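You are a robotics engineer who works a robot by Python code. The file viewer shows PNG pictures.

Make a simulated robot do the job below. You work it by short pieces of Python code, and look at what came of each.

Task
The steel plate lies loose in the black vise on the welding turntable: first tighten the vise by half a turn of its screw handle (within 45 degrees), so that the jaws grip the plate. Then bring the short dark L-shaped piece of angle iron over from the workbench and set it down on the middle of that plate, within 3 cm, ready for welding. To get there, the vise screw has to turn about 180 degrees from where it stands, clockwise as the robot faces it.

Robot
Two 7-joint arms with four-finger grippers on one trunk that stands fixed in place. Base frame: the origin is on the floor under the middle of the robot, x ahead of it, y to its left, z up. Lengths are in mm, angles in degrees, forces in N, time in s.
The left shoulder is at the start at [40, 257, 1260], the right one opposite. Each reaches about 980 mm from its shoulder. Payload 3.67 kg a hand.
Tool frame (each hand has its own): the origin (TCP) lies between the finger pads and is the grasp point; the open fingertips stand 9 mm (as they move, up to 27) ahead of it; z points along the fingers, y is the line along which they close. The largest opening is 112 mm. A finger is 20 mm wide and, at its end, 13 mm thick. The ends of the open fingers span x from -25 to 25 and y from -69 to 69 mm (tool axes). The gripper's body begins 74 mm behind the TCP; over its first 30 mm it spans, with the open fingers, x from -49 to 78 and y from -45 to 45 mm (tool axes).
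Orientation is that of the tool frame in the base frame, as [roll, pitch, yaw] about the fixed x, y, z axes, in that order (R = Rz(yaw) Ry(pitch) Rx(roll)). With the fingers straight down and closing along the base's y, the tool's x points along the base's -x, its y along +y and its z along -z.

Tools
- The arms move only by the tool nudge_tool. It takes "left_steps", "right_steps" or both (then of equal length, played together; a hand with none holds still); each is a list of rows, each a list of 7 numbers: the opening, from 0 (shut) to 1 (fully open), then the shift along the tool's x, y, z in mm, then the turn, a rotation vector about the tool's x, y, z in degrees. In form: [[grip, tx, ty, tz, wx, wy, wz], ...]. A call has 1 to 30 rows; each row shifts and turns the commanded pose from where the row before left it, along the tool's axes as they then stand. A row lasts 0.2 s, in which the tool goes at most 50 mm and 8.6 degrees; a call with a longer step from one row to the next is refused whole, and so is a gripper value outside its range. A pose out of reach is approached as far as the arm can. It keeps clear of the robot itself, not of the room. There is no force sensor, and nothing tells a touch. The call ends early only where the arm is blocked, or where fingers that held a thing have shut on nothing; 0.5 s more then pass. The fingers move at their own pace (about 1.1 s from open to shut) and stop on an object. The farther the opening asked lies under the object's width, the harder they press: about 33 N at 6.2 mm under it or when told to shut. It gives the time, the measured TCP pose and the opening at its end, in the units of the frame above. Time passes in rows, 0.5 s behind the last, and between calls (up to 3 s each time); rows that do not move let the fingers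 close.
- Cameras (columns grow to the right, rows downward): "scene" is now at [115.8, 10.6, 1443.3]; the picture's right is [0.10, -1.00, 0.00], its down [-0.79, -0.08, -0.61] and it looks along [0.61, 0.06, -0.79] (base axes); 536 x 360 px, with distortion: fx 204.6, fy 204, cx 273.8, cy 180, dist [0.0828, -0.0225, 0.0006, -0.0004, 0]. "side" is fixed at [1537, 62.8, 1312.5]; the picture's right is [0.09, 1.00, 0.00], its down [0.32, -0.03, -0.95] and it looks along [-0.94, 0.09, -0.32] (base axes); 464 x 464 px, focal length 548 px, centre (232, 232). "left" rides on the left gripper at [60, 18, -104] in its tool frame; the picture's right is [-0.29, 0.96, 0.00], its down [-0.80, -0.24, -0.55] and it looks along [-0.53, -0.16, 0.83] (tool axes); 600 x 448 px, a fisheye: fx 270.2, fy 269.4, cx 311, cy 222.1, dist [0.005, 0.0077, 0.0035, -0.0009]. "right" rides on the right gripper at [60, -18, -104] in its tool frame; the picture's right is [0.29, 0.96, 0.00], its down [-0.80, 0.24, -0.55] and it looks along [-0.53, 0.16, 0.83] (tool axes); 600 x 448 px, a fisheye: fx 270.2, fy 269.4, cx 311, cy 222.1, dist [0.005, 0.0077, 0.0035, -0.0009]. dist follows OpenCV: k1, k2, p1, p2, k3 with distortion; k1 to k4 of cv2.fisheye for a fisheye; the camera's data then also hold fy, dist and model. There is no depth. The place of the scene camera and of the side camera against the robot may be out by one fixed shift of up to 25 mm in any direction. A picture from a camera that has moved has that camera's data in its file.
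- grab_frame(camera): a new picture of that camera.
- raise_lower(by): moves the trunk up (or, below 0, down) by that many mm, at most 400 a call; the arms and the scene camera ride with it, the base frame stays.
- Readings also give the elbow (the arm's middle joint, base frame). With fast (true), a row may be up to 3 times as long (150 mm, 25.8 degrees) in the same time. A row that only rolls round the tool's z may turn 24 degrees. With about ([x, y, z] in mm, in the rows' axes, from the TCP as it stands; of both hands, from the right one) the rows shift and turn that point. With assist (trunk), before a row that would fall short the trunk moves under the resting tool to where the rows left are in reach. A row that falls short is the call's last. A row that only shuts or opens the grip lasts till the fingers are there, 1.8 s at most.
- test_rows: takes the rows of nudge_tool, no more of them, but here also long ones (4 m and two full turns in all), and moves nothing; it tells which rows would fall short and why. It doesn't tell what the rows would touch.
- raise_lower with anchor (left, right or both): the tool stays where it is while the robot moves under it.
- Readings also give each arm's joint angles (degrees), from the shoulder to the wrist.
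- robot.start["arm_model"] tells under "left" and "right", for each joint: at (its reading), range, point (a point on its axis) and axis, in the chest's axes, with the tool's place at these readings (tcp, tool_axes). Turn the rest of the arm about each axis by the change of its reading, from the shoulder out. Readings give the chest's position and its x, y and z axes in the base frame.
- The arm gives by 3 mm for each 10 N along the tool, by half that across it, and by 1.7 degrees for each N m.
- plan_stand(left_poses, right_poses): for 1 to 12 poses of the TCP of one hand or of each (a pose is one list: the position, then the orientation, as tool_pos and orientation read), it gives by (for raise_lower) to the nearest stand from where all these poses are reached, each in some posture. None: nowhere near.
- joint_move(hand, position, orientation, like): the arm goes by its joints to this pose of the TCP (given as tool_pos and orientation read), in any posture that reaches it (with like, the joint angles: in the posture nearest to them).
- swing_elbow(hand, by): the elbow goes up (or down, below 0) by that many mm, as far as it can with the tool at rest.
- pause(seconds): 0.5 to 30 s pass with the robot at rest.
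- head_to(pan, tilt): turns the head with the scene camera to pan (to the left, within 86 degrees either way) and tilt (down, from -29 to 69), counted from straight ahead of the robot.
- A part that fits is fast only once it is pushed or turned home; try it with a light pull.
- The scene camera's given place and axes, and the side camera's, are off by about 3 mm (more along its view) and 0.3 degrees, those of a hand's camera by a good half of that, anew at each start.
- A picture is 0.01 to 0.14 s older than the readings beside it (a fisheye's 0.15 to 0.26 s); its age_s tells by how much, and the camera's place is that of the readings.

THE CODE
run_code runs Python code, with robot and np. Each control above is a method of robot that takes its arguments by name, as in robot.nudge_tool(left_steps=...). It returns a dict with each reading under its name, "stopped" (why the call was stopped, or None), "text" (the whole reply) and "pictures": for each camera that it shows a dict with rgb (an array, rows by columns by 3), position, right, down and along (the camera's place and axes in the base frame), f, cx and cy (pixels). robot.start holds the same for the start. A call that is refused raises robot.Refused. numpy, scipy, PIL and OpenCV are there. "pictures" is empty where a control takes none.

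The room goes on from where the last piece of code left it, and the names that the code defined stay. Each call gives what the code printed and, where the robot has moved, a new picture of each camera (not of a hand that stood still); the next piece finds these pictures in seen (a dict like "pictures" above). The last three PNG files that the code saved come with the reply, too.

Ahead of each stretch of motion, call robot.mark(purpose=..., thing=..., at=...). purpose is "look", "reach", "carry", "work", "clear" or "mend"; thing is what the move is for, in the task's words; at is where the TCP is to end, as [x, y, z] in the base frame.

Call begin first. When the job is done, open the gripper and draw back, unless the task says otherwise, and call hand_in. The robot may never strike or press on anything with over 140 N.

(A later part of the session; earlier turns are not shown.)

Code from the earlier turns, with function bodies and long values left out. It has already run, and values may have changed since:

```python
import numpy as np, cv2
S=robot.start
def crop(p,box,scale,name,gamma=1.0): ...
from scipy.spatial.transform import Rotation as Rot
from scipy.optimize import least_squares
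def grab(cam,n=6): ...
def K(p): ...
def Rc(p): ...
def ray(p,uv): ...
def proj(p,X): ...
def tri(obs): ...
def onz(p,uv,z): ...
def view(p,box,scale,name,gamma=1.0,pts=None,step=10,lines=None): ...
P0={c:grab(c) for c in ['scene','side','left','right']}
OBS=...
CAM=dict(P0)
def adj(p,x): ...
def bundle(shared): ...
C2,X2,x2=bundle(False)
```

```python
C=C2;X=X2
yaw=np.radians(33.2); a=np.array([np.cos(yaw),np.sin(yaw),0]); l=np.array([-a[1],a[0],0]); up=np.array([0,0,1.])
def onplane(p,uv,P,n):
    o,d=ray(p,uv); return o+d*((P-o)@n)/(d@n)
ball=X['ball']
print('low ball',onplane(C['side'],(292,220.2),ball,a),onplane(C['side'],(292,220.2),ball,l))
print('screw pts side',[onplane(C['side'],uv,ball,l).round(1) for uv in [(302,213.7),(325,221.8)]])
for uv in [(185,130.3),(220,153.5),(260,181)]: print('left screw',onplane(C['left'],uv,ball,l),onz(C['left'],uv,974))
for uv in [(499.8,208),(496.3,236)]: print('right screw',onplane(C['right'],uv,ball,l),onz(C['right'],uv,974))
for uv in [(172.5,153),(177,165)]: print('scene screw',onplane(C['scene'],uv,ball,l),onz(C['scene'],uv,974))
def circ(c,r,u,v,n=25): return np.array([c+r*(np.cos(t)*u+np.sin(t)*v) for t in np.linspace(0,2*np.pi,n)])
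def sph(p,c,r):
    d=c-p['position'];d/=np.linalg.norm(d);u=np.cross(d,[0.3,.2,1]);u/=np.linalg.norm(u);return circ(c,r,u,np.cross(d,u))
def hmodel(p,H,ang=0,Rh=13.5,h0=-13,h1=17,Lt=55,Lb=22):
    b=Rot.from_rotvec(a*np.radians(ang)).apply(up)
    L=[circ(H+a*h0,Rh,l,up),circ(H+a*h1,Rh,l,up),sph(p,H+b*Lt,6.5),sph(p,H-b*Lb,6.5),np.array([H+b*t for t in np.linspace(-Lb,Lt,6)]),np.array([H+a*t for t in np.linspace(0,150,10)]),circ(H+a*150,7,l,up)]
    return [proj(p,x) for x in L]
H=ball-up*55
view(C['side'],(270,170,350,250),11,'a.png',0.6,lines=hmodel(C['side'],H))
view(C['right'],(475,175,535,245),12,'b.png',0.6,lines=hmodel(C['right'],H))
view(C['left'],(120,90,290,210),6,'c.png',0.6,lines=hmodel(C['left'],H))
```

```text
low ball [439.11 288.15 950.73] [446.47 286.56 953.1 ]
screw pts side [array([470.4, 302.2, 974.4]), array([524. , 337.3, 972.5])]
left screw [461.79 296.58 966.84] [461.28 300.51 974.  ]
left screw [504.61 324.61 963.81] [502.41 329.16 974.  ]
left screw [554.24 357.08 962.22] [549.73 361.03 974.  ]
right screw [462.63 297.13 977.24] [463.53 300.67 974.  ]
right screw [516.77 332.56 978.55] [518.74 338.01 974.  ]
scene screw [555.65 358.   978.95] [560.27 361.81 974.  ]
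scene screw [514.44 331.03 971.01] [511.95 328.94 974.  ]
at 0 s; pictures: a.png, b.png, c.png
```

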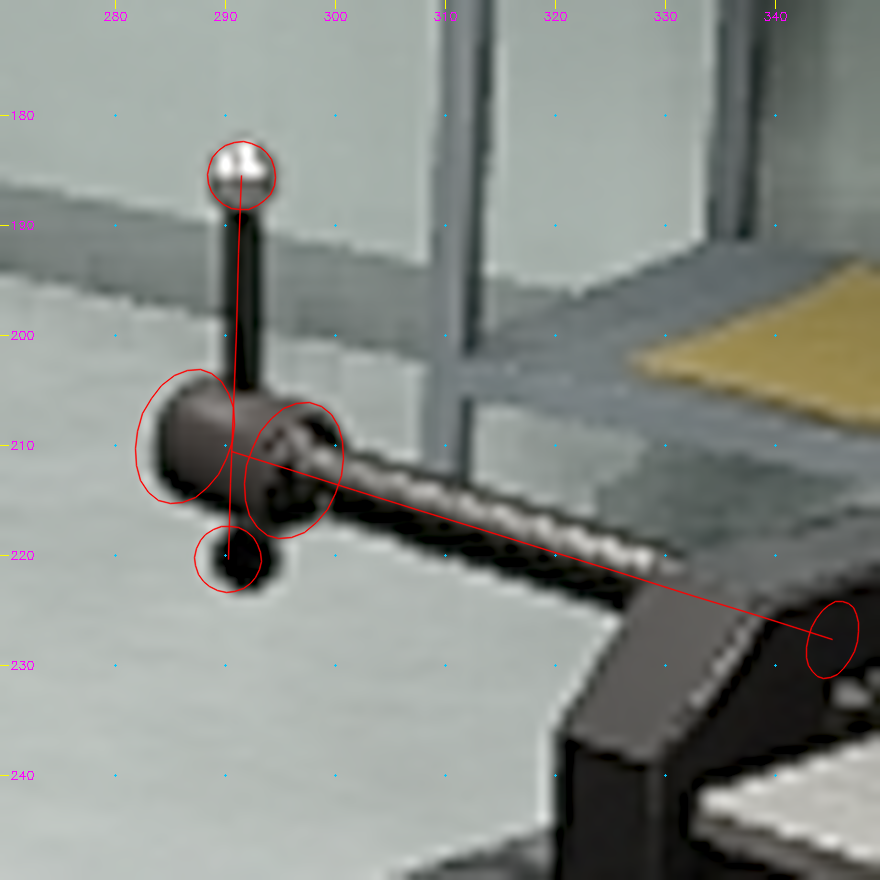

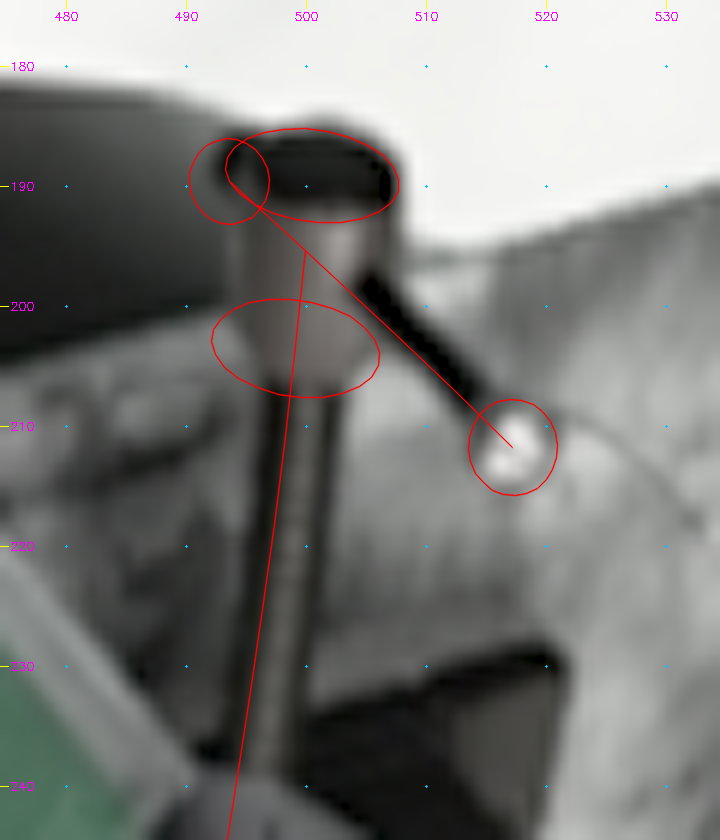

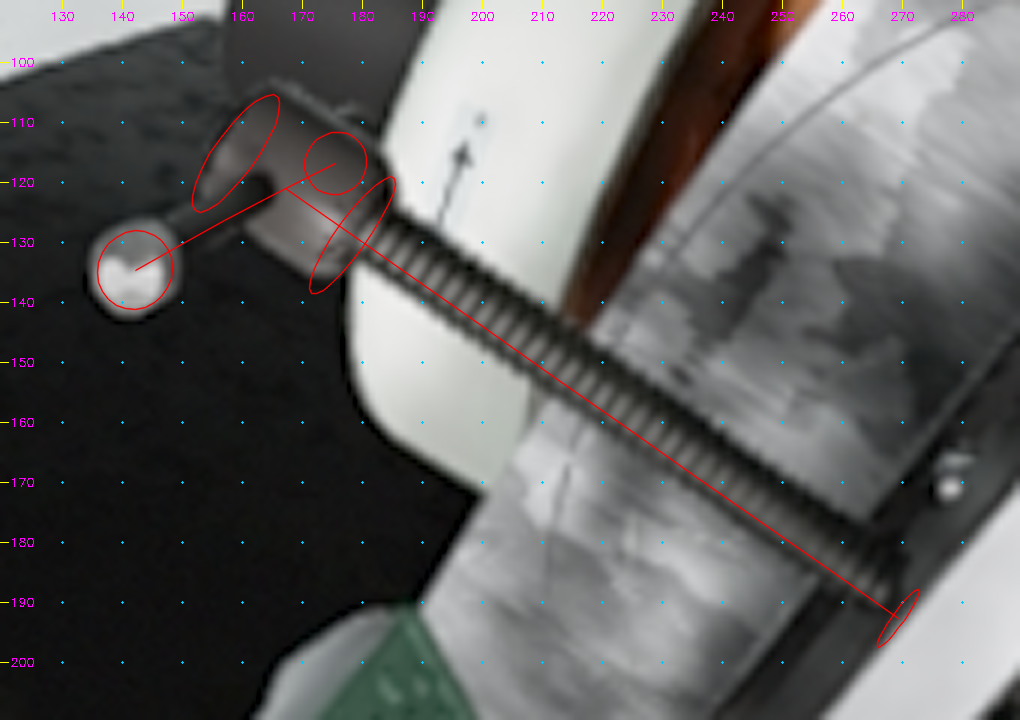

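```python
# screw axis fit
axobs=[('side',(302,213.5)),('side',(325,221.8)),('side',(291.9,210.6)),('left',(185,130.3)),('left',(220,153.5)),('left',(260,181)),('left',(169,119.5)),('right',(499.8,208)),('right',(496.3,236)),('right',(500.8,195)),('scene',(172.8,154)),('scene',(176.8,165)),('scene',(183,185))]
def r_(x):
    aa=np.array([np.cos(x[0]),np.sin(x[0]),0]);ll=np.array([-aa[1],aa[0],0]);Hh=ball+ll*x[1];Hh[2]=x[2];r=[]
    for c,uv in axobs:
        o,d=ray(C[c],uv);n=np.cross(aa,d);n/=np.linalg.norm(n);r.append((o-Hh)@n)
    return r
s=least_squares(r_,[yaw,3,974]);print(np.degrees(s.x[0]),s.x[1:],np.round(s.fun,1))
yaw=s.x[0];a=np.array([np.cos(yaw),np.sin(yaw),0]); l=np.array([-a[1],a[0],0]);H=ball+l*s.x[1];H[2]=s.x[2]
b=(ball-H);print('H',H,'r',np.linalg.norm(b),'lean',np.degrees(np.arctan2(-b@l,b[2])));b/=np.linalg.norm(b)
def RM(o): return Rot.from_euler('xyz',o,degrees=True).as_matrix()
def EU(R): return Rot.from_matrix(R).as_euler('xyz',degrees=True)
view(P0['left'],(95,180,245,345),6,'a.png',0.7)
view(P0['left'],(400,110,545,290),6,'b.png',0.7)
# plate corners
for n,c,uv in [('FR','side',(408,268.7)),('NR','side',(333,241.7)),('NL','left',(327,233)),('FL','scene',(152.7,108.8)),('edgeL','left',(392,278)),('edgeL','side',(455,245))]:
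    q=onz(C[c],uv,997); print(n,q,(q-H)@a,(q-H)@l)
print('arrow on housing',tri([(C['scene'],(218,207.5)),(C['left'],(195,122)),(C['side'],(261,292.5)),(C['right'],(433,163))]))
```

```text
33.254928560966135 [  2.64 972.46] [ 1.1 -1.   0.6  0.1  1.4  2.  -0.3  0.8  1.5  0.  -1.8 -2.4 -1. ]
H [440.6  285.87 972.46] r 56.0932173839728 lean 2.698358306085313
FR [833.27 379.02 997.  ] 379.45029225406273 -137.43514709870774
NR [707.65 301.27 997.  ] 231.76930553756696 -133.56468980450373
NL [628.  419.9 997. ] 230.21072959830502 9.312642254534293
FL [750.4  498.93 997.  ] 375.90171643645056 8.287896310301509
edgeL [731.79 488.89 997.  ] 354.83807936331334 10.090186037922226
edgeL [743.33 496.35 997.  ] 368.57326977558 10.001456332500675
arrow on housing (array([470.65, 226.53, 798.84]), [4.1, 4.7, 8.2, 3.5])
at 0 s; pictures: a.png, b.png
```

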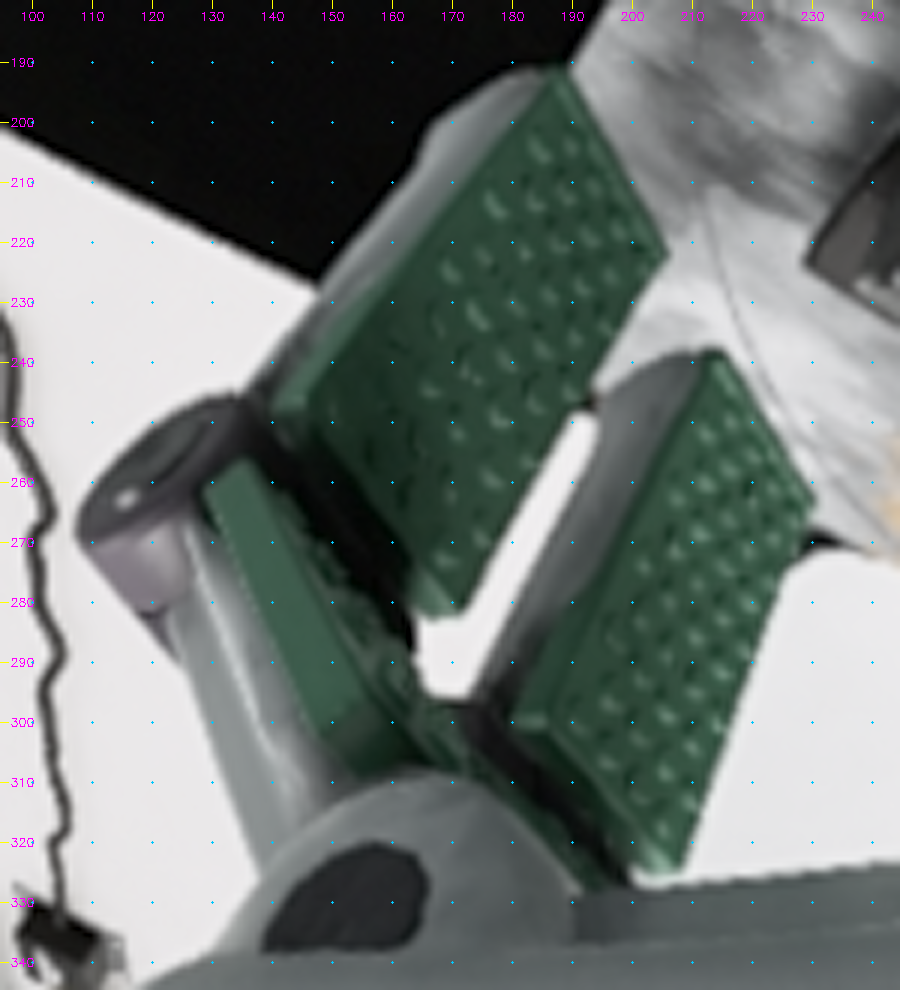

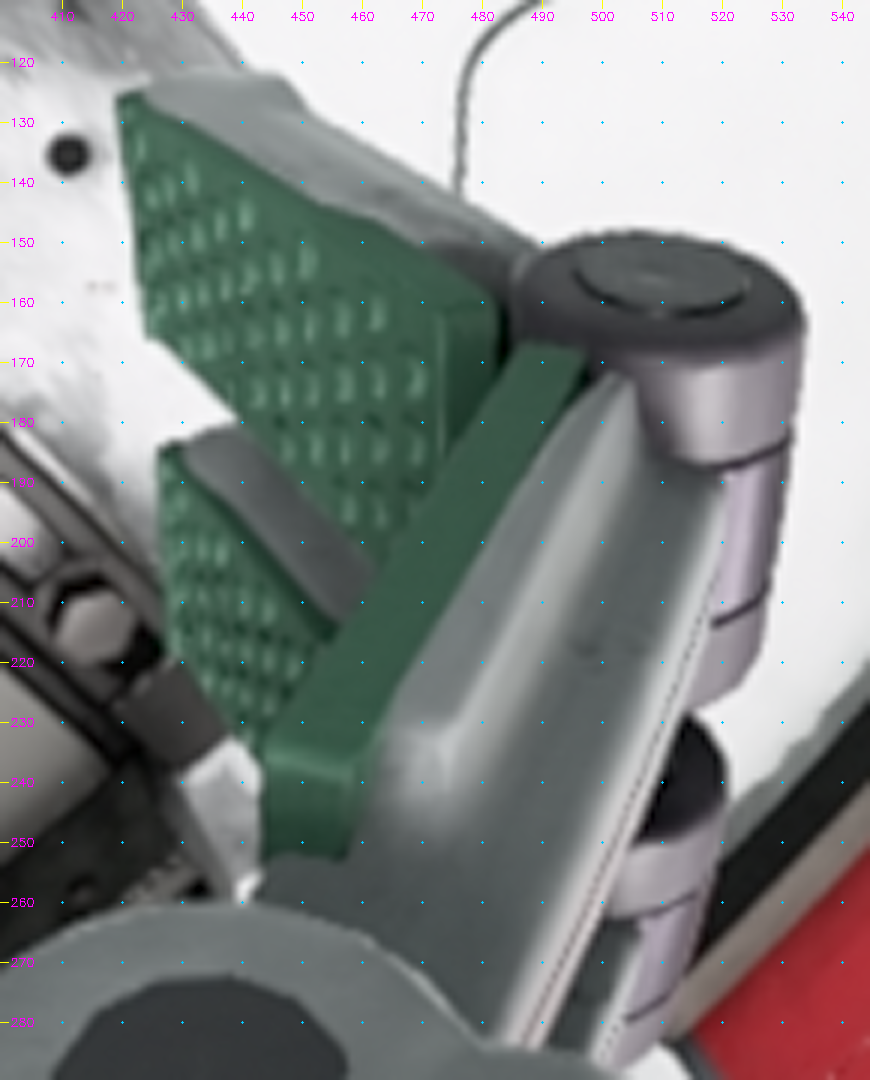

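```python
pL=np.array(S['left_tool_pos']);RL=RM(S['left_orientation']);pR=np.array(S['right_tool_pos']);RR=RM(S['right_orientation'])
for sgn,uvs in [(-1,[(189.5,191),(206,222),(146.5,249),(171.5,282),(215,238),(231,263),(186,300),(208,324)]),(1,[(419,126),(424,165.5),(473,161),(426,185)])]:
    for uv in uvs:
        q=onplane(C['left'],uv,pL+RL[:,1]*56*sgn,RL[:,1]);print(uv,RL.T@(q-pL))
AM=S['arm_model']
chest0=np.array(S['chest position']);CA0=np.array(S['chest axes']).T
def fk(h,q,dz=0,pts=False,chest=None,CA=None):
    m=AM[h];R=np.eye(3);t=np.zeros(3);Ps=[]
    ch=(chest0 if chest is None else np.array(chest))+[0,0,dz]; A=CA0 if CA is None else CA
    for i in range(7):
        p=np.array(m['point'][i]);ax=np.array(m['axis'][i]);Ps.append(R@p+t)
        Ri=Rot.from_rotvec(ax/np.linalg.norm(ax)*np.radians(q[i]-m['at'][i])).as_matrix()
        t=R@(p-Ri@p)+t;R=R@Ri
    P=ch+A@(R@np.array(m['tcp'])+t);Rt=A@R@np.array(m['tool_axes']).T
    return (P,Rt,[ch+A@p for p in Ps]) if pts else (P,Rt)
def ik(h,P,R,q0,dz=0,w=0.02):
    rg=np.array(AM[h]['range']);q0=np.clip(q0,rg[:,0]+.1,rg[:,1]-.1)
    def f(q):
        p,r=fk(h,q,dz);return np.r_[p-P,np.degrees(Rot.from_matrix(R.T@r).as_rotvec())*4,w*(q-q0)]
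    s=least_squares(f,q0,bounds=(rg[:,0],rg[:,1]),max_nfev=60);return s.x,np.linalg.norm(s.fun[:6])
for h in ['left','right']:
    p,r,ps=fk(h,S[h+'_joint angles'],pts=True);print(h,p,EU(r),np.array(ps))
import inspect
print([x for x in dir(robot) if not x.startswith('_')])
def frame(x,z): 
    z=z/np.linalg.norm(z);x=x-z*(x@z);x=x/np.linalg.norm(x);return np.c_[x,np.cross(z,x),z]
def rel(p0,R0,p1,R1,g): return [g,*(R0.T@(p1-p0)),*np.degrees(Rot.from_matrix(R0.T@R1).as_rotvec())]
def torows(p0,R0,poses):
    rows=[]
    for p,R,g in poses: rows.append([float(v) for v in rel(p0,R0,p,R,g)]);p0,R0=p,R
    return rows
def crank(ang,sg,r=42,back=0):
    Q=Rot.from_rotvec(a*np.radians(ang)).as_matrix();bb=Q@b
    return H+bb*r-a*back,frame(sg*bb,a)
for h,p0,R0 in [('right',pR,RR),('left',pL,RL)]:
  for sg in (-1,1):
    poses=[(*crank(0,sg,back=70),1),(*crank(0,sg,back=8),1)]+[(*crank(t,sg,back=8),1) for t in range(15,196,15)]
    r=robot.test_rows(**{h+'_steps':torows(p0,R0,poses)});print(h,sg,r['text'])
```

```text
(189.5, 191) [ 26.15 -56.     7.96]
(206, 222) [  7.39 -56.     7.43]
(146.5, 249) [ 25.91 -56.   -37.15]
(171.5, 282) [  8.56 -56.   -37.06]
(215, 238) [ -3.16 -56.     7.17]
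(231, 263) [-22.35 -56.     7.87]
(186, 300) [ -2.29 -56.   -37.13]
(208, 324) [-20.06 -56.   -36.64]
(419, 126) [24.91 56.   11.32]
(424, 165.5) [ 5.1  56.   11.29]
(473, 161) [ 26.64  56.   -36.22]
(426, 185) [-5.52 56.   11.07]
left [ 498.02  436.99 1157.55] [-179.94    0.17 -179.88] [[  39.73  180.82 1258.92]
 [  39.7   256.32 1258.93]
 [  54.44  353.1  1298.16]
 [ 120.56  573.53 1390.9 ]
 [ 249.91  548.35 1395.29]
 [ 497.33  437.24 1379.06]
 [ 497.48  437.18 1324.06]]
right [ 419.09  -70.59 1226.41] [179.99   0.09 179.99] [[  39.88 -181.28 1258.89]
 [  39.91 -256.79 1258.89]
 [ 123.23 -319.6  1273.76]
 [ 334.26 -441.38 1320.88]
 [ 381.74 -327.68 1367.87]
 [ 418.71  -70.65 1447.91]
 [ 418.8   -70.63 1392.91]]
['Refused', 'start']
right -1 right hand would fall short: row 1, 2, 3, 4, 5, 6, 7, 8, 9, 10, 11, 12, 13, 14, 15 (row 1: the arm would meet the robot's body; short by 41.0 mm and 10.0 degrees; another posture of the arm reaches the last pose; with assist the robot looks for a place from which the rows are in reach)
right 1 every row is in reach
left -1 left hand would fall short: row 1, 2, 3, 4, 5, 6, 7, 8, 9, 10, 11, 12, 13, 14, 15 (row 1: joint 4 at its end (1 is at the shoulder); short by 161.0 mm and 56.0 degrees; another posture of the arm reaches the last pose; with assist the robot looks for a place from which the rows are in reach)
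left 1 left hand would fall short: row 1, 2, 3, 4, 5, 6, 7, 8, 9, 10, 11, 12, 13, 14, 15 (row 1: joint 2, 6 at its end (1 is at the shoulder); short by 94.0 mm and 55.0 degrees; another posture of the arm reaches the last pose; with assist the robot looks for a place from which the rows are in reach)
at 0 s; pictures: scene, side
```

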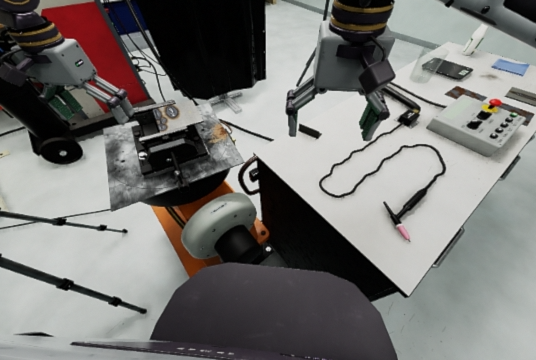

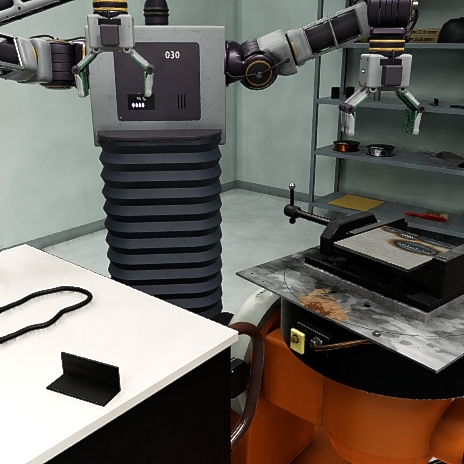

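```python
print('shelf',[onz(C['scene'],uv,1130).round(0) for uv in [(222,263),(260,265),(320,270),(355,285),(190,278),(160,320),(385,330)]])
print(proj(C['side'],[[200,0,1130],[170,100,1130],[170,-100,1130]]))
for back in (8,15,25,35,45,55):
    poses=[(*crank(0,-1,r=130,back=back),1),(*crank(0,-1,back=back),1)]+[(*crank(t,-1,back=back),1) for t in range(15,196,15)]
    r=robot.test_rows(right_steps=torows(pR,RR,poses));print(back,r['text'])
print({k:v for k,v in r.items() if k!='pictures'})
q=np.array(S['right_joint angles'])
from scipy.spatial.transform import Slerp
def interp(p0,R0,p1,R1,n):
    sl=Slerp([0,1],Rot.from_matrix([R0,R1]));return [(p0+(p1-p0)*t,sl(t).as_matrix()) for t in np.linspace(0,1,n+1)[1:]]
for p,R in interp(pR,RR,*crank(0,-1,r=130,back=15),8)+[crank(t,-1,back=8) for t in range(0,196,30)]:
    q,e=ik('right',p,R,q);ps=fk('right',q,pts=True)[2];print(q.round(0),round(e,1),ps[3].round(0),ps[5].round(0))
view(P0['side'],(0,0,260,340),3,'a.png',0.6,step=20)
```

```text
shelf [array([ 201.,   81., 1130.]), array([ 203.,   24., 1130.]), array([ 204.,  -63., 1130.]), array([ 190., -110., 1130.]), array([ 178.,  120., 1130.]), array([ 129.,  139., 1130.]), array([ 145., -138., 1130.])]
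[[157.17 123.36]
 [198.1  121.2 ]
 [116.42 122.29]]
8 right hand would fall short: row 1, 2, 3, 4, 5, 6, 7, 8, 9, 10, 11, 12, 13, 14, 15 (row 1: the arm would meet the robot's body; short by 17.0 mm and 4.0 degrees; another posture of the arm reaches the last pose; with assist the robot looks for a place from which the rows are in reach)
15 right hand would fall short: row 1, 2, 3, 4, 5, 6, 7, 8, 9, 10, 11, 12, 13, 14, 15 (row 1: the arm would meet the robot's body; short by 16.0 mm and 4.0 degrees; another posture of the arm reaches the last pose; with assist the robot looks for a place from which the rows are in reach)
25 right hand would fall short: row 1, 2, 3, 4, 5, 6, 7, 8, 9, 10, 11, 12, 13, 14, 15 (row 1: the arm would meet the robot's body; short by 15.0 mm and 4.0 degrees; another posture of the arm reaches the last pose; with assist the robot looks for a place from which the rows are in reach)
35 right hand would fall short: row 1, 2, 3, 4, 5, 6, 7, 8, 9, 10, 11, 12, 13, 14, 15 (row 1: the arm would meet the robot's body; short by 14.0 mm and 4.0 degrees; another posture of the arm reaches the last pose; with assist the robot looks for a place from which the rows are in reach)
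45 right hand would fall short: row 1, 2, 3, 4, 5, 6, 7, 8, 9, 10, 11, 12, 13, 14, 15 (row 1: the arm would meet the robot's body; short by 14.0 mm and 4.0 degrees; another posture of the arm reaches the last pose; with assist the robot looks for a place from which the rows are in reach)
55 right hand would fall short: row 1, 2, 3, 4, 5, 6, 7, 8, 9, 10, 11, 12, 13, 14, 15 (row 1: the arm would meet the robot's body; short by 12.0 mm and 3.0 degrees; another posture of the arm reaches the last pose; with assist the robot looks for a place from which the rows are in reach)
{'stopped': None, 'text': "right hand would fall short: row 1, 2, 3, 4, 5, 6, 7, 8, 9, 10, 11, 12, 13, 14, 15 (row 1: the arm would meet the robot's body; short by 12.0 mm and 3.0 degrees; another posture of the arm reaches the last pose; with assist the robot looks for a place from which the rows are in reach)", 'right hand would fall short': "row 1, 2, 3, 4, 5, 6, 7, 8, 9, 10, 11, 12, 13, 14, 15 (row 1: the arm would meet the robot's body; short by 12.0 mm and 3.0 degrees; another posture of the arm reaches the last pose; with assist the robot looks for a place from which the rows are in reach)"}
[100.  34. -74. 119. -83. 100. -97.] 0.0 [ 344. -426. 1320.] [ 384.  -41. 1427.]
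[100.  30. -77. 123. -95.  94. -93.] 0.0 [ 353. -407. 1319.] [ 346.  -15. 1399.]
[  99.   26.  -81.  127. -109.   89.  -88.] 0.0 [ 364. -384. 1316.] [ 313.   11. 1363.]
[  99.   21.  -86.  129. -125.   85.  -83.] 0.0 [ 375. -354. 1312.] [ 284.   37. 1319.]
[  98.   15.  -93.  128. -141.   84.  -78.] 0.0 [ 385. -318. 1305.] [ 263.   63. 1270.]
[  97.    8. -100.  125. -158.   84.  -73.] 0.0 [ 390. -277. 1295.] [ 249.   90. 1217.]
[ 113.   -6. -115.  119. -164.   81.  -51.] 0.0 [ 365. -193. 1379.] [ 243.  119. 1160.]
[ 124.  -23. -125.  111. -164.   82.  -34.] 6.5 [ 310.  -95. 1418.] [ 244.  152. 1110.]
[ 111.  -23. -127.  105. -164.   81.  -41.] 42.6 [ 339.  -96. 1355.] [ 246.  165. 1065.]
[ 113.  -23. -129.  106. -164.   81.   -8.] 42.4 [ 337.  -96. 1360.] [ 254.  152. 1057.]
[ 112.  -23. -131.  106. -164.   81.   24.] 47.0 [ 339.  -97. 1356.] [ 261.  144. 1045.]
[ 109.  -23. -132.  105. -164.   81.   53.] 54.4 [ 344.  -97. 1342.] [ 263.  143. 1032.]
[ 106.  -23. -133.  103. -164.   80.   81.] 62.5 [ 348.  -97. 1325.] [ 261.  149. 1021.]
[ 103.  -23. -131.  101. -164.   80.  108.] 69.8 [ 351.  -97. 1309.] [ 256.  160. 1016.]
[ 101.  -23. -130.  100. -164.   79.  135.] 74.8 [ 352.  -96. 1298.] [ 249.  173. 1019.]
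at 0 s; pictures: scene, side, a.png
```

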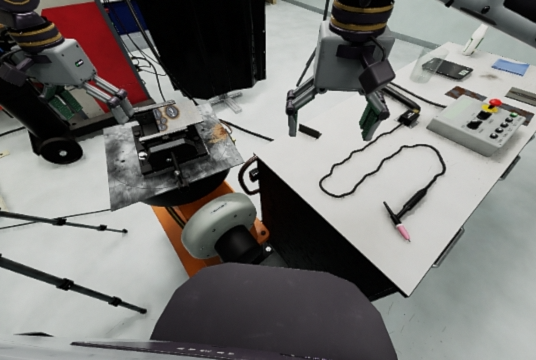

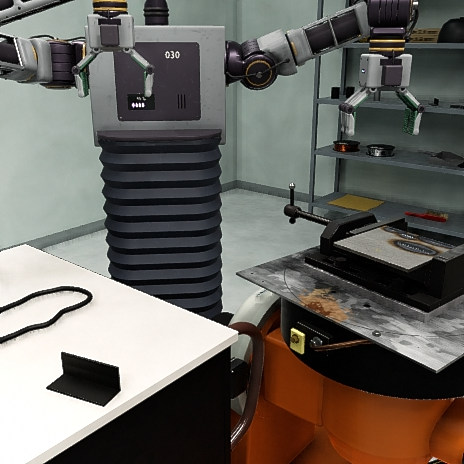

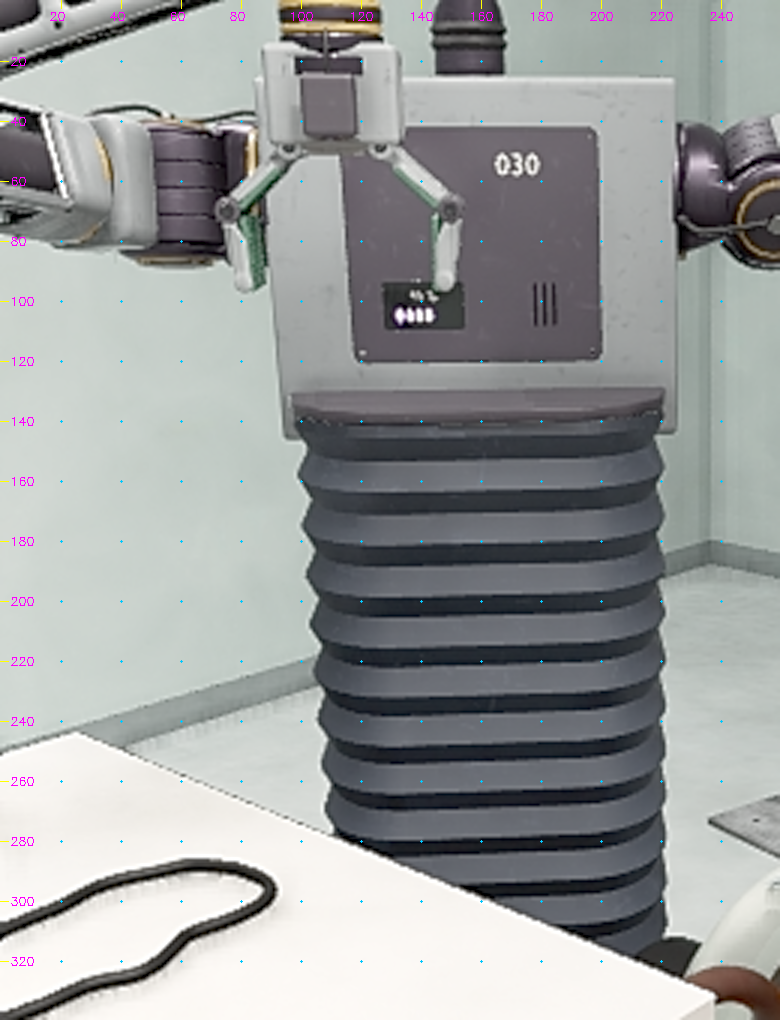

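```python
print('bench corners',[onz(C['scene'],uv,845).round(0) for uv in [(407,297),(253,152.2),(520,160)]], onz(C['side'],(25,244),845))
shelf=np.array([onz(C['scene'],uv,1100)[:2] for uv in [(152,338),(160,320),(175,293),(190,278),(222,263),(260,265),(320,270),(355,285),(385,330)]]);print(shelf)
def ik_sw(h,P,R,q0,dz,ez):
    rg=np.array(AM[h]['range'])+[[-30,30]]*np.array([[0],[0],[0],[0],[1],[0],[1]]);q0=np.clip(q0,rg[:,0]+.1,rg[:,1]-.1)
    def f(q):
        p,r,ps=fk(h,q,dz,True);return np.r_[p-P,np.degrees(Rot.from_matrix(R.T@r).as_rotvec())*4,0.1*(ps[3][2]-ez)]
    s=least_squares(f,q0,bounds=(rg[:,0],rg[:,1]),max_nfev=60);return s.x,np.linalg.norm(s.fun[:6])
for dz in (-120,-180,-240):
  for eo in (-60,20,100,180):
    for t in (0,180):
        q,e=ik_sw('right',*crank(t,-1,back=0),[97,0,-100,120,-158,84,-73+t],dz,1259+dz+eo);ps=fk('right',q,dz,True)[2]
        print(dz,eo,t,q.round(0),round(e,1),ps[3].round(0),ps[5].round(0))
ua=X['aTL']-X['aTR'];print('len',np.linalg.norm(ua));ua[2]=0;ua/=np.linalg.norm(ua)
top=(X['aTL']+X['aTR'])/2
PC=H+a*305+l*-63;PC[2]=997
def pinch(p,u,th):
    z=u*np.sin(np.radians(th))-up*np.cos(np.radians(th));return np.array(p,float),frame(up,z)
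def pose(p,R): return [float(v) for v in (*p,*EU(R))]
for th in (45,55,60,65):
  for yw in (33,44):
    u2=np.array([np.cos(np.radians(yw)),np.sin(np.radians(yw)),0]);n2=np.array([-u2[1],u2[0],0])
    g=pinch(top-ua*25,ua,th);pl=pinch(PC+n2*15-u2*25+up*40,u2,th)
    print(th,yw,robot.plan_stand(right_poses=[pose(*g),pose(*pl),pose(*crank(0,-1)),pose(*crank(180,-1))])['text'],[[round(np.linalg.norm(p-R[:,2]*222-[40,-257,1259+dz])) for p,R in (g,pl)] for dz in (-120,-180,-240)])
```

```text
bench corners [array([ 244., -328.,  845.]), array([719., 139., 845.]), array([ 766., -876.,  845.])] [ 235.71 -334.79  845.  ]
[[ 111.22  154.36]
 [ 130.13  152.78]
 [ 162.38  145.8 ]
 [ 183.29  131.38]
 [ 208.45   88.41]
 [ 210.66   26.87]
 [ 212.67  -68.89]
 [ 197.33 -119.99]
 [ 147.73 -150.37]]
-120 -60 0 [  81.   -2. -102.  109. -194.   80.  -79.] 0.0 [ 385. -212. 1079.] [ 256.  163. 1014.]
-120 -60 180 [  86.   -9. -117.  103. -194.   83.  117.] 0.4 [ 381. -175. 1099.] [254. 166. 931.]
-120 20 0 [  95.   -6. -110.  109. -185.   82.  -66.] 0.0 [ 386. -188. 1159.] [ 256.  163. 1014.]
-120 20 180 [  96.  -15. -123.  103. -185.   85.  128.] 0.0 [ 373. -141. 1159.] [254. 166. 931.]
-120 100 0 [ 110.  -13. -117.  109. -175.   82.  -52.] 0.0 [ 362. -152. 1239.] [ 256.  163. 1014.]
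-120 100 180 [ 109.  -23. -128.  103. -175.   85.  140.] 0.4 [ 343.  -96. 1221.] [254. 166. 931.]
-120 180 0 [ 128.  -23. -124.  109. -163.   79.  -34.] 0.0 [ 297.  -95. 1319.] [ 256.  163. 1014.]
-120 180 180 [ 109.  -23. -128.  104. -174.   84.  141.] 1.9 [ 342.  -96. 1225.] [255. 164. 933.]
-180 -60 0 [  81.   -1.  -94.  112. -190.   80.  -87.] 0.0 [ 385. -217. 1019.] [ 256.  163. 1014.]
-180 -60 180 [  83.   -4. -106.  108. -194.   81.  106.] 0.2 [ 384. -201. 1026.] [254. 166. 931.]
-180 20 0 [  94.   -3. -101.  112. -182.   81.  -75.] 0.0 [ 389. -206. 1099.] [ 256.  163. 1014.]
-180 20 180 [  96.   -9. -113.  108. -185.   83.  118.] 0.0 [ 382. -174. 1099.] [254. 166. 931.]
-180 100 0 [ 109.   -7. -108.  112. -174.   81.  -62.] 0.0 [ 371. -185. 1179.] [ 256.  163. 1014.]
-180 100 180 [ 110.  -16. -120.  108. -174.   83.  132.] 0.0 [ 355. -132. 1179.] [254. 166. 931.]
-180 180 0 [ 125.  -13. -115.  112. -164.   78.  -46.] 0.0 [ 323. -148. 1259.] [ 256.  163. 1014.]
-180 180 180 [ 122.  -23. -124.  108. -166.   81.  144.] 0.6 [ 315.  -95. 1230.] [254. 166. 931.]
-240 -60 0 [  80.   -2.  -85.  113. -186.   80.  -96.] 0.0 [ 385. -213.  959.] [ 256.  163. 1014.]
-240 -60 180 [  81.   -2.  -97.  111. -192.   80.   96.] 0.0 [ 385. -212.  959.] [254. 166. 931.]
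-240 20 0 [  94.   -2.  -92.  113. -178.   81.  -84.] 0.0 [ 390. -215. 1039.] [ 256.  163. 1014.]
-240 20 180 [  95.   -5. -105.  111. -183.   82.  109.] 0.0 [ 387. -196. 1039.] [254. 166. 931.]
-240 100 0 [ 108.   -3. -100.  113. -170.   80.  -71.] 0.0 [ 374. -206. 1119.] [ 256.  163. 1014.]
-240 100 180 [ 109.   -9. -112.  111. -174.   82.  122.] 0.0 [ 367. -169. 1119.] [254. 166. 931.]
-240 180 0 [ 123.   -7. -107.  113. -162.   76.  -57.] 0.0 [ 335. -184. 1199.] [ 256.  163. 1014.]
-240 180 180 [ 126.  -17. -118.  111. -163.   78.  138.] 0.0 [ 314. -126. 1199.] [254. 166. 931.]
len 97.83693989020435
45 33 by: None [[731, 781], [725, 787], [725, 798]]
45 44 by: None [[731, 773], [725, 780], [725, 791]]
55 33 by: None [[723, 755], [715, 759], [712, 768]]
55 44 by: None [[723, 747], [715, 751], [712, 760]]
60 33 by: None [[722, 744], [712, 748], [708, 756]]
60 44 by: None [[722, 736], [712, 739], [708, 747]]
65 33 by: None [[721, 736], [710, 738], [704, 744]]
65 44 by: None [[721, 727], [710, 729], [704, 736]]
at 0 s; pictures: scene, side
```

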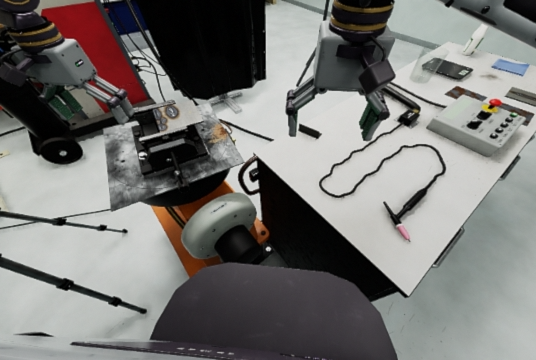

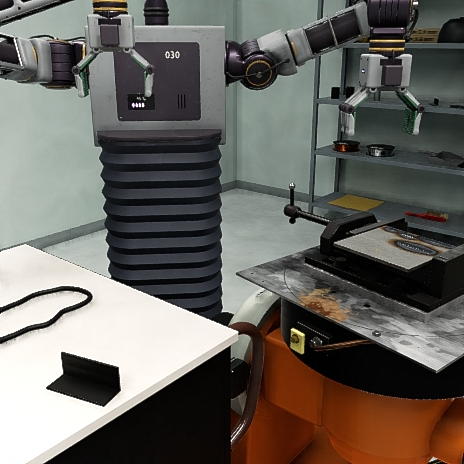

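```python
for sg in (1,-1):
    print('crank',sg,[robot.plan_stand(right_poses=[pose(*crank(t,sg))])['text'] for t in (0,90,180)],[robot.plan_stand(left_poses=[pose(*crank(t,sg))])['text'] for t in (0,90,180)])
for th in (30,40,50,60,65,70,75):
    g=pinch(top-ua*25,ua,th);out=[robot.plan_stand(right_poses=[pose(*g)])['text']]
    for yw in (33,44):
        u2=np.array([np.cos(np.radians(yw)),np.sin(np.radians(yw)),0]);n2=np.array([-u2[1],u2[0],0])
        pl=pinch(PC+n2*15-u2*25+up*40,u2,th);out.append(robot.plan_stand(right_poses=[pose(*pl)])['text'])
    print(th,out)
na=np.array([ua[1],-ua[0],0])
for th in (30,40,45,50,55,60):
    g=pinch(top+na*5-up*5,na,th)
    print('left endwise',th,robot.plan_stand(left_poses=[pose(*g)])['text'],robot.plan_stand(left_poses=[pose(*g),pose(*pinch(PC+up*35,a,th))])['text'])
```

```text
crank 1 ['by: 0.0', 'by: 0.0', 'by: 0.0'] ['by: 0.0', 'by: 0.0', 'by: 0.0']
crank -1 ['by: 0.0', 'by: 0.0', 'by: 0.0'] ['by: 0.0', 'by: 0.0', 'by: 0.0']
30 ['by: None', 'by: None', 'by: None']
40 ['by: None', 'by: None', 'by: None']
50 ['by: None', 'by: None', 'by: None']
60 ['by: -200.0', 'by: None', 'by: None']
65 ['by: -200.0', 'by: None', 'by: None']
70 ['by: -300.0', 'by: None', 'by: None']
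75 ['by: -300.0', 'by: None', 'by: -200.0']
left endwise 30 by: None by: None
left endwise 40 by: None by: None
left endwise 45 by: None by: None
left endwise 50 by: None by: None
left endwise 55 by: -200.0 by: -200.0
left endwise 60 by: -200.0 by: -200.0
at 0 s; pictures: scene, side
```

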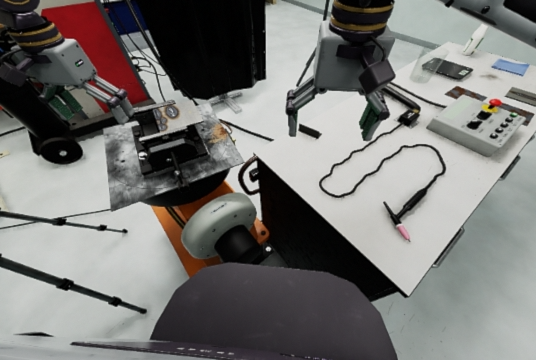

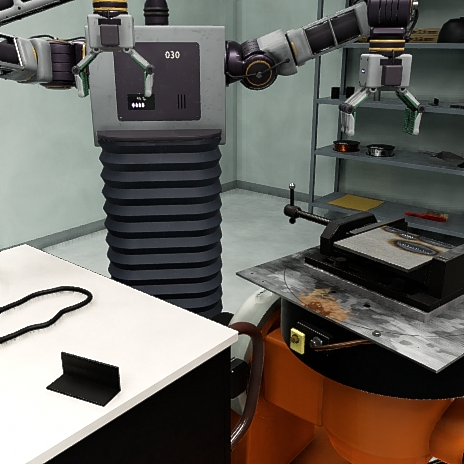

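```python
def dirv(yw): return np.array([np.cos(np.radians(yw)),np.sin(np.radians(yw)),0])
def T(h,p0,R0,poses,dz=0):
    return robot.test_rows(**{h+'_steps':torows(p0,R0,[(p-up*dz,R,1) for p,R,*_ in poses])})['text']
for dz in (-120,-180):
  for th in (50,55,60,65,70):
    for yw in (33,44):
        u2=dirv(yw);n2=dirv(yw+90)
        pl=pinch(PC+n2*15-u2*25+up*40,u2,th);g=pinch(top-ua*25,ua,th)
        print(dz,th,yw,[round(np.linalg.norm(p-R[:,2]*222-[40,-257,1259+dz])) for p,R in (g,pl)],T('right',pR,RR,[crank(0,1,back=40),crank(0,1),g,pl],dz))
# max stretch in model
for q4 in (2,10,20,30,40):
    ps=fk('right',[90,0,-90,q4,0,0,0],0,True)[2];print(q4,np.linalg.norm(ps[5]-ps[1]))
```

```text
-120 50 33 [726, 767] right hand would fall short: row 4 (row 4: the arm would meet the robot's body; short by 135.0 mm and 7.0 degrees; no clear posture reaches the last pose from here; with assist the robot looks for a place from which the rows are in reach)
-120 50 44 [726, 759] right hand would fall short: row 4 (row 4: the arm would meet the robot's body; short by 73.0 mm and 3.0 degrees; no clear posture reaches the last pose from here; with assist the robot looks for a place from which the rows are in reach)
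-120 55 33 [723, 755] right hand would fall short: row 4 (row 4: the arm would meet the robot's body; short by 124.0 mm and 6.0 degrees; no clear posture reaches the last pose from here; with assist the robot looks for a place from which the rows are in reach)
-120 55 44 [723, 747] right hand would fall short: row 4 (row 4: the arm would meet the robot's body; short by 57.0 mm and 2.0 degrees; no clear posture reaches the last pose from here; with assist the robot looks for a place from which the rows are in reach)
-120 60 33 [722, 744] right hand would fall short: row 4 (row 4: the arm would meet the robot's body; short by 149.0 mm and 8.0 degrees; no clear posture reaches the last pose from here; with assist the robot looks for a place from which the rows are in reach)
-120 60 44 [722, 736] right hand would fall short: row 4 (row 4: the arm would meet the robot's body; short by 81.0 mm and 3.0 degrees; no clear posture reaches the last pose from here; with assist the robot looks for a place from which the rows are in reach)
-120 65 33 [721, 736] right hand would fall short: row 4 (row 4: the arm would meet the robot's body; short by 134.0 mm and 7.0 degrees; no clear posture reaches the last pose from here; with assist the robot looks for a place from which the rows are in reach)
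-120 65 44 [721, 727] every row is in reach
-120 70 33 [722, 729] right hand would fall short: row 4 (row 4: joint 2 at its end (1 is at the shoulder); short by 16.0 mm and 1.0 degrees; no clear posture reaches the last pose from here; with assist the robot looks for a place from which the rows are in reach)
-120 70 44 [722, 720] every row is in reach
-180 50 33 [720, 773] right hand would fall short: row 4 (row 4: the arm would meet the robot's body; short by 134.0 mm and 7.0 degrees; no clear posture reaches the last pose from here; with assist the robot looks for a place from which the rows are in reach)
-180 50 44 [720, 765] right hand would fall short: row 4 (row 4: the arm would meet the robot's body; short by 82.0 mm and 3.0 degrees; no clear posture reaches the last pose from here; with assist the robot looks for a place from which the rows are in reach)
-180 55 33 [715, 759] right hand would fall short: row 4 (row 4: the arm would meet the robot's body; short by 148.0 mm and 7.0 degrees; no clear posture reaches the last pose from here; with assist the robot looks for a place from which the rows are in reach)
-180 55 44 [715, 751] right hand would fall short: row 4 (row 4: the arm would meet the robot's body; short by 74.0 mm and 3.0 degrees; no clear posture reaches the last pose from here; with assist the robot looks for a place from which the rows are in reach)
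-180 60 33 [712, 748] right hand would fall short: row 4 (row 4: the arm would meet the robot's body; short by 157.0 mm and 8.0 degrees; no clear posture reaches the last pose from here; with assist the robot looks for a place from which the rows are in reach)
-180 60 44 [712, 739] right hand would fall short: row 4 (row 4: the arm would meet the robot's body; short by 71.0 mm and 3.0 degrees; no clear posture reaches the last pose from here; with assist the robot looks for a place from which the rows are in reach)
-180 65 33 [710, 738] right hand would fall short: row 4 (row 4: the arm would meet the robot's body; short by 160.0 mm and 9.0 degrees; no clear posture reaches the last pose from here; with assist the robot looks for a place from which the rows are in reach)
-180 65 44 [710, 729] right hand would fall short: row 4 (row 4: the arm would meet the robot's body; short by 99.0 mm and 4.0 degrees; another posture of the arm reaches the last pose; with assist the robot looks for a place from which the rows are in reach)
-180 70 33 [710, 729] right hand would fall short: row 4 (row 4: joint 2 at its end (1 is at the shoulder); short by 16.0 mm and 1.0 degrees; no clear posture reaches the last pose from here; with assist the robot looks for a place from which the rows are in reach)
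-180 70 44 [710, 720] every row is in reach
2 752.047132907474
10 753.8220648531034
20 750.8977358891045
30 742.2820440743574
40 728.0413925874608
at 0 s; pictures: scene, side
```

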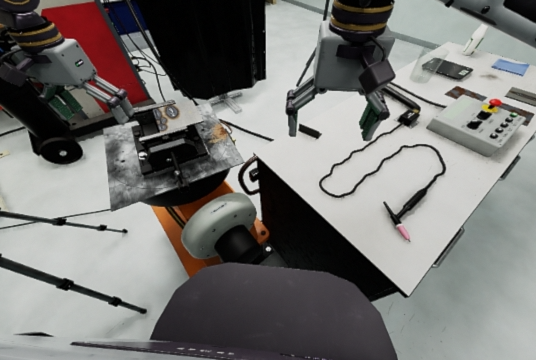

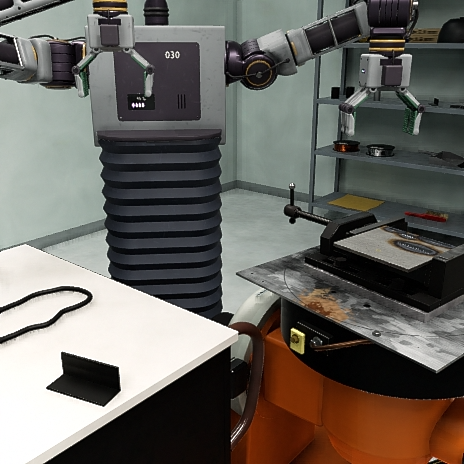

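```python
print(T('left',pL,RL,[(pL+up*d,RL) for d in (100,150,180,200,220)]))
dz=-200
pre=crank(0,1,r=55,back=50)
q1,e=ik_sw('right',*pre,[95,-3,-100,112,0,-80,-80],dz,1110);print(q1,e)
q0=np.array(S['right_joint angles'])
for t in np.linspace(0,1,11):
    p,R,ps=fk('right',q0+(q1-q0)*t,dz,True);print(round(t,1),'tcp',p.round(0),'z',R[:,2],'wr',ps[5].round(0),'el',ps[3].round(0),'cam',(p+R@[70,-18,-104]).round(0))
q=q1
for t in (0,60,120,185):
    q,e=ik('right',*crank(t,1,back=2),q,dz);print(t,q.round(0),round(e,1))
for th in (70,73):
  g=pinch(top-ua*25+up*5,ua,th)
  for ez in (1000,1060):
    for seed in ([90,20,-90,50,0,-50,-80],[90,20,-90,50,60,-50,-130]):
        q,e=ik_sw('right',*g,seed,dz,ez);print('pick',th,q.round(0),round(e,1),fk('right',q,dz,True)[2][3])
  for yw in (44,50,56,61):
    pl=pinch(PC+dirv(yw+90)*14-dirv(yw)*25+up*45,dirv(yw),th)
    q,e=ik_sw('right',*pl,[90,-20,-90,45,100,-25,-160],dz,1085);print('place',th,yw,q.round(0),round(e,1),fk('right',q,dz,True)[2][3])
```

```text
every row is in reach
[ 99.18  -1.13 -98.64 120.63   2.97 -87.52 -75.08] 3.3047938537385383e-13
0.0 tcp [ 419.  -71. 1026.] z [ 0.  0. -1.] wr [ 419.  -71. 1248.] el [ 334. -441. 1121.] cam [ 349.  -89. 1130.]
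0.1 tcp [ 380.   25. 1017.] z [-0.13  0.29 -0.95] wr [ 408.  -39. 1227.] el [ 346. -421. 1121.] cam [ 324.  -26. 1118.]
0.2 tcp [ 335.  110. 1029.] z [-0.27  0.54 -0.8 ] wr [ 394.  -10. 1206.] el [ 357. -400. 1121.] cam [ 294.   32. 1120.]
0.3 tcp [ 297.  180. 1056.] z [-0.37  0.73 -0.58] wr [ 378.   18. 1184.] el [ 366. -378. 1121.] cam [ 267.   83. 1133.]
0.4 tcp [ 275.  235. 1090.] z [-0.38  0.87 -0.32] wr [ 359.   43. 1162.] el [ 373. -356. 1120.] cam [ 250.  127. 1151.]
0.5 tcp [ 273.  276. 1120.] z [-0.29  0.95 -0.09] wr [ 338.   65. 1139.] el [ 379. -333. 1119.] cam [ 245.  163. 1168.]
0.6 tcp [ 291.  304. 1136.] z [-0.11  0.99  0.09] wr [ 316.   85. 1117.] el [ 384. -310. 1118.] cam [ 252.  191. 1177.]
0.7 tcp [ 321.  318. 1132.] z [0.13 0.98 0.17] wr [ 292.  102. 1094.] el [ 387. -287. 1116.] cam [ 267.  212. 1174.]
0.8 tcp [ 355.  316. 1109.] z [0.4  0.9  0.17] wr [ 267.  116. 1072.] el [ 388. -264. 1114.] cam [ 284.  223. 1157.]
0.9 tcp [ 384.  295. 1070.] z [0.64 0.76 0.09] wr [ 241.  127. 1049.] el [ 388. -241. 1112.] cam [ 299.  223. 1130.]
1.0 tcp [ 400.  256. 1027.] z [0.84 0.55 0.  ] wr [ 215.  135. 1027.] el [ 387. -218. 1110.] cam [ 305.  212. 1098.]
0 [  98.   -3. -100.  113.    1.  -81.  -74.] 0.0
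60 [ 75.   5. -90. 115. -13. -77. -32.] 0.0
120 [ 51.   4. -81. 113. -28. -68.  13.] 0.0
185 [ 28.  -6. -73. 109. -40. -58.  62.] 0.0
pick 70 [ 79.  30. -82.  51. -35.  42. -73.] 0.0 [ 355.96 -402.4  1000.  ]
pick 70 [ 79.  30. -82.  51. -35.  42. -73.] 0.0 [ 355.96 -402.4  1000.  ]
pick 70 [  92.   28. -112.   51.    2.   39.  -89.] 0.0 [ 364.21 -396.01 1060.  ]
pick 70 [  92.   28. -112.   51.    2.   39.  -89.] 0.0 [ 364.21 -396.01 1060.  ]
place 70 44 [  94.  -21.  -86.   43.   52.  -32. -138.] 0.0 [ 354.05  -98.07 1085.  ]
place 70 50 [  94.  -20.  -86.   43.   64.  -28. -151.] 0.0 [ 359.27 -108.85 1085.  ]
place 70 56 [  94.  -19.  -86.   41.   82.  -25. -170.] 0.0 [ 361.66 -114.11 1085.  ]
place 70 61 [  94.  -19.  -86.   38.   99.  -25. -189.] 0.0 [ 361.33 -113.38 1085.  ]
pick 73 [ 79.  30. -84.  51. -27.  41. -79.] 0.0 [ 354.97 -404.52 1000.  ]
pick 73 [ 79.  30. -84.  51. -27.  41. -79.] 0.0 [ 354.97 -404.52 1000.  ]
pick 73 [  93.   28. -115.   51.   10.   39.  -96.] 0.0 [ 364.35 -395.68 1060.  ]
pick 73 [  93.   28. -115.   51.   10.   39.  -96.] 0.0 [ 364.35 -395.68 1060.  ]
place 73 44 [  95.  -20.  -89.   45.   47.  -29. -131.] 0.0 [ 357.38 -104.84 1085.  ]
place 73 50 [  95.  -18.  -89.   45.   59.  -24. -144.] 0.0 [ 362.45 -115.92 1085.  ]
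place 73 56 [  94.  -17.  -89.   44.   79.  -20. -165.] 0.0 [ 364.89 -121.64 1085.  ]
place 73 61 [  95.  -17.  -89.   41.  101.  -20. -188.] 0.0 [ 364.85 -121.54 1085.  ]
at 0 s; pictures: scene, side
```

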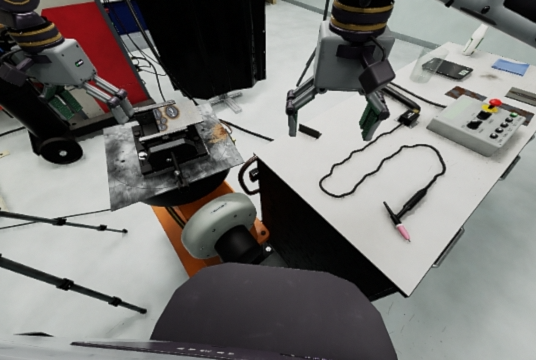

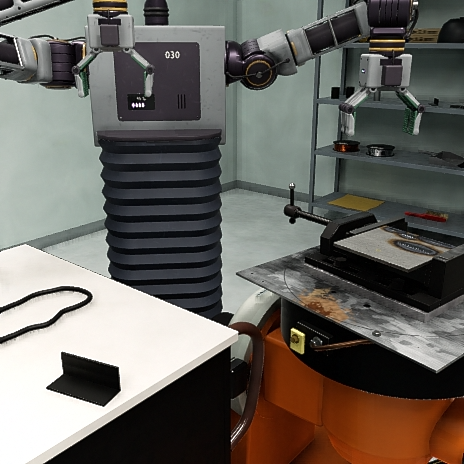

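```python
FP=np.array([[x,y,z] for x in (-25,0,25) for y in (-72,-56,56,72) for z in (-45,-18,9)])
for r_0,bk in [(55,50),(80,55),(95,55),(110,50)]:
    pre=crank(0,1,r=r_0,back=bk);q1,e=ik_sw('right',*pre,[95,-3,-100,112,0,-80,-80],dz,1110);m=1e9
    for t in np.linspace(0,1,51):
        p,R=fk('right',q0+(q1-q0)*t,dz);m=min(m,np.linalg.norm(p+FP@R.T-ball,axis=1).min())
    print(r_0,bk,round(m))
robot.mark(purpose="reach",thing="screw handle of the vise",at=[424,-70,1025])
r=robot.raise_lower(by=-200,anchor="left");print(r['text'])
```

```text
55 50 25
80 55 47
95 55 58
110 50 68
t: 3.5
left_tool_pos: [502.8, 438.4, 1156.8]
left_orientation: [-180.0, 0.0, -179.9]
left_gripper_width: 111.9
left_joint angles: [-15.6, 125.8, 34.6, 87.9, 124.8, -103.9, 18.2]
left_elbow: [124.5, 532.3, 1266.1]
right_tool_pos: [424.9, -69.0, 1026.6]
right_orientation: [-179.9, -0.1, 179.9]
right_gripper_width: 111.8
right_joint angles: [100.2, 36.5, -73.0, 114.2, -72.5, 107.2, -98.3]
right_elbow: [334.2, -441.8, 1123.6]
trunk travel left (down, up): [-181.0, 333.0]
chest position: [4.0, 2.2, 1060.4]
chest axes: [[1.0, 0.0, -0.0041], [0.0, 1.0, -0.0013], [0.0041, 0.0013, 1.0]]
head pan, tilt: [5.5, 52.1]
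at 4 s; pictures: scene, right, side
```

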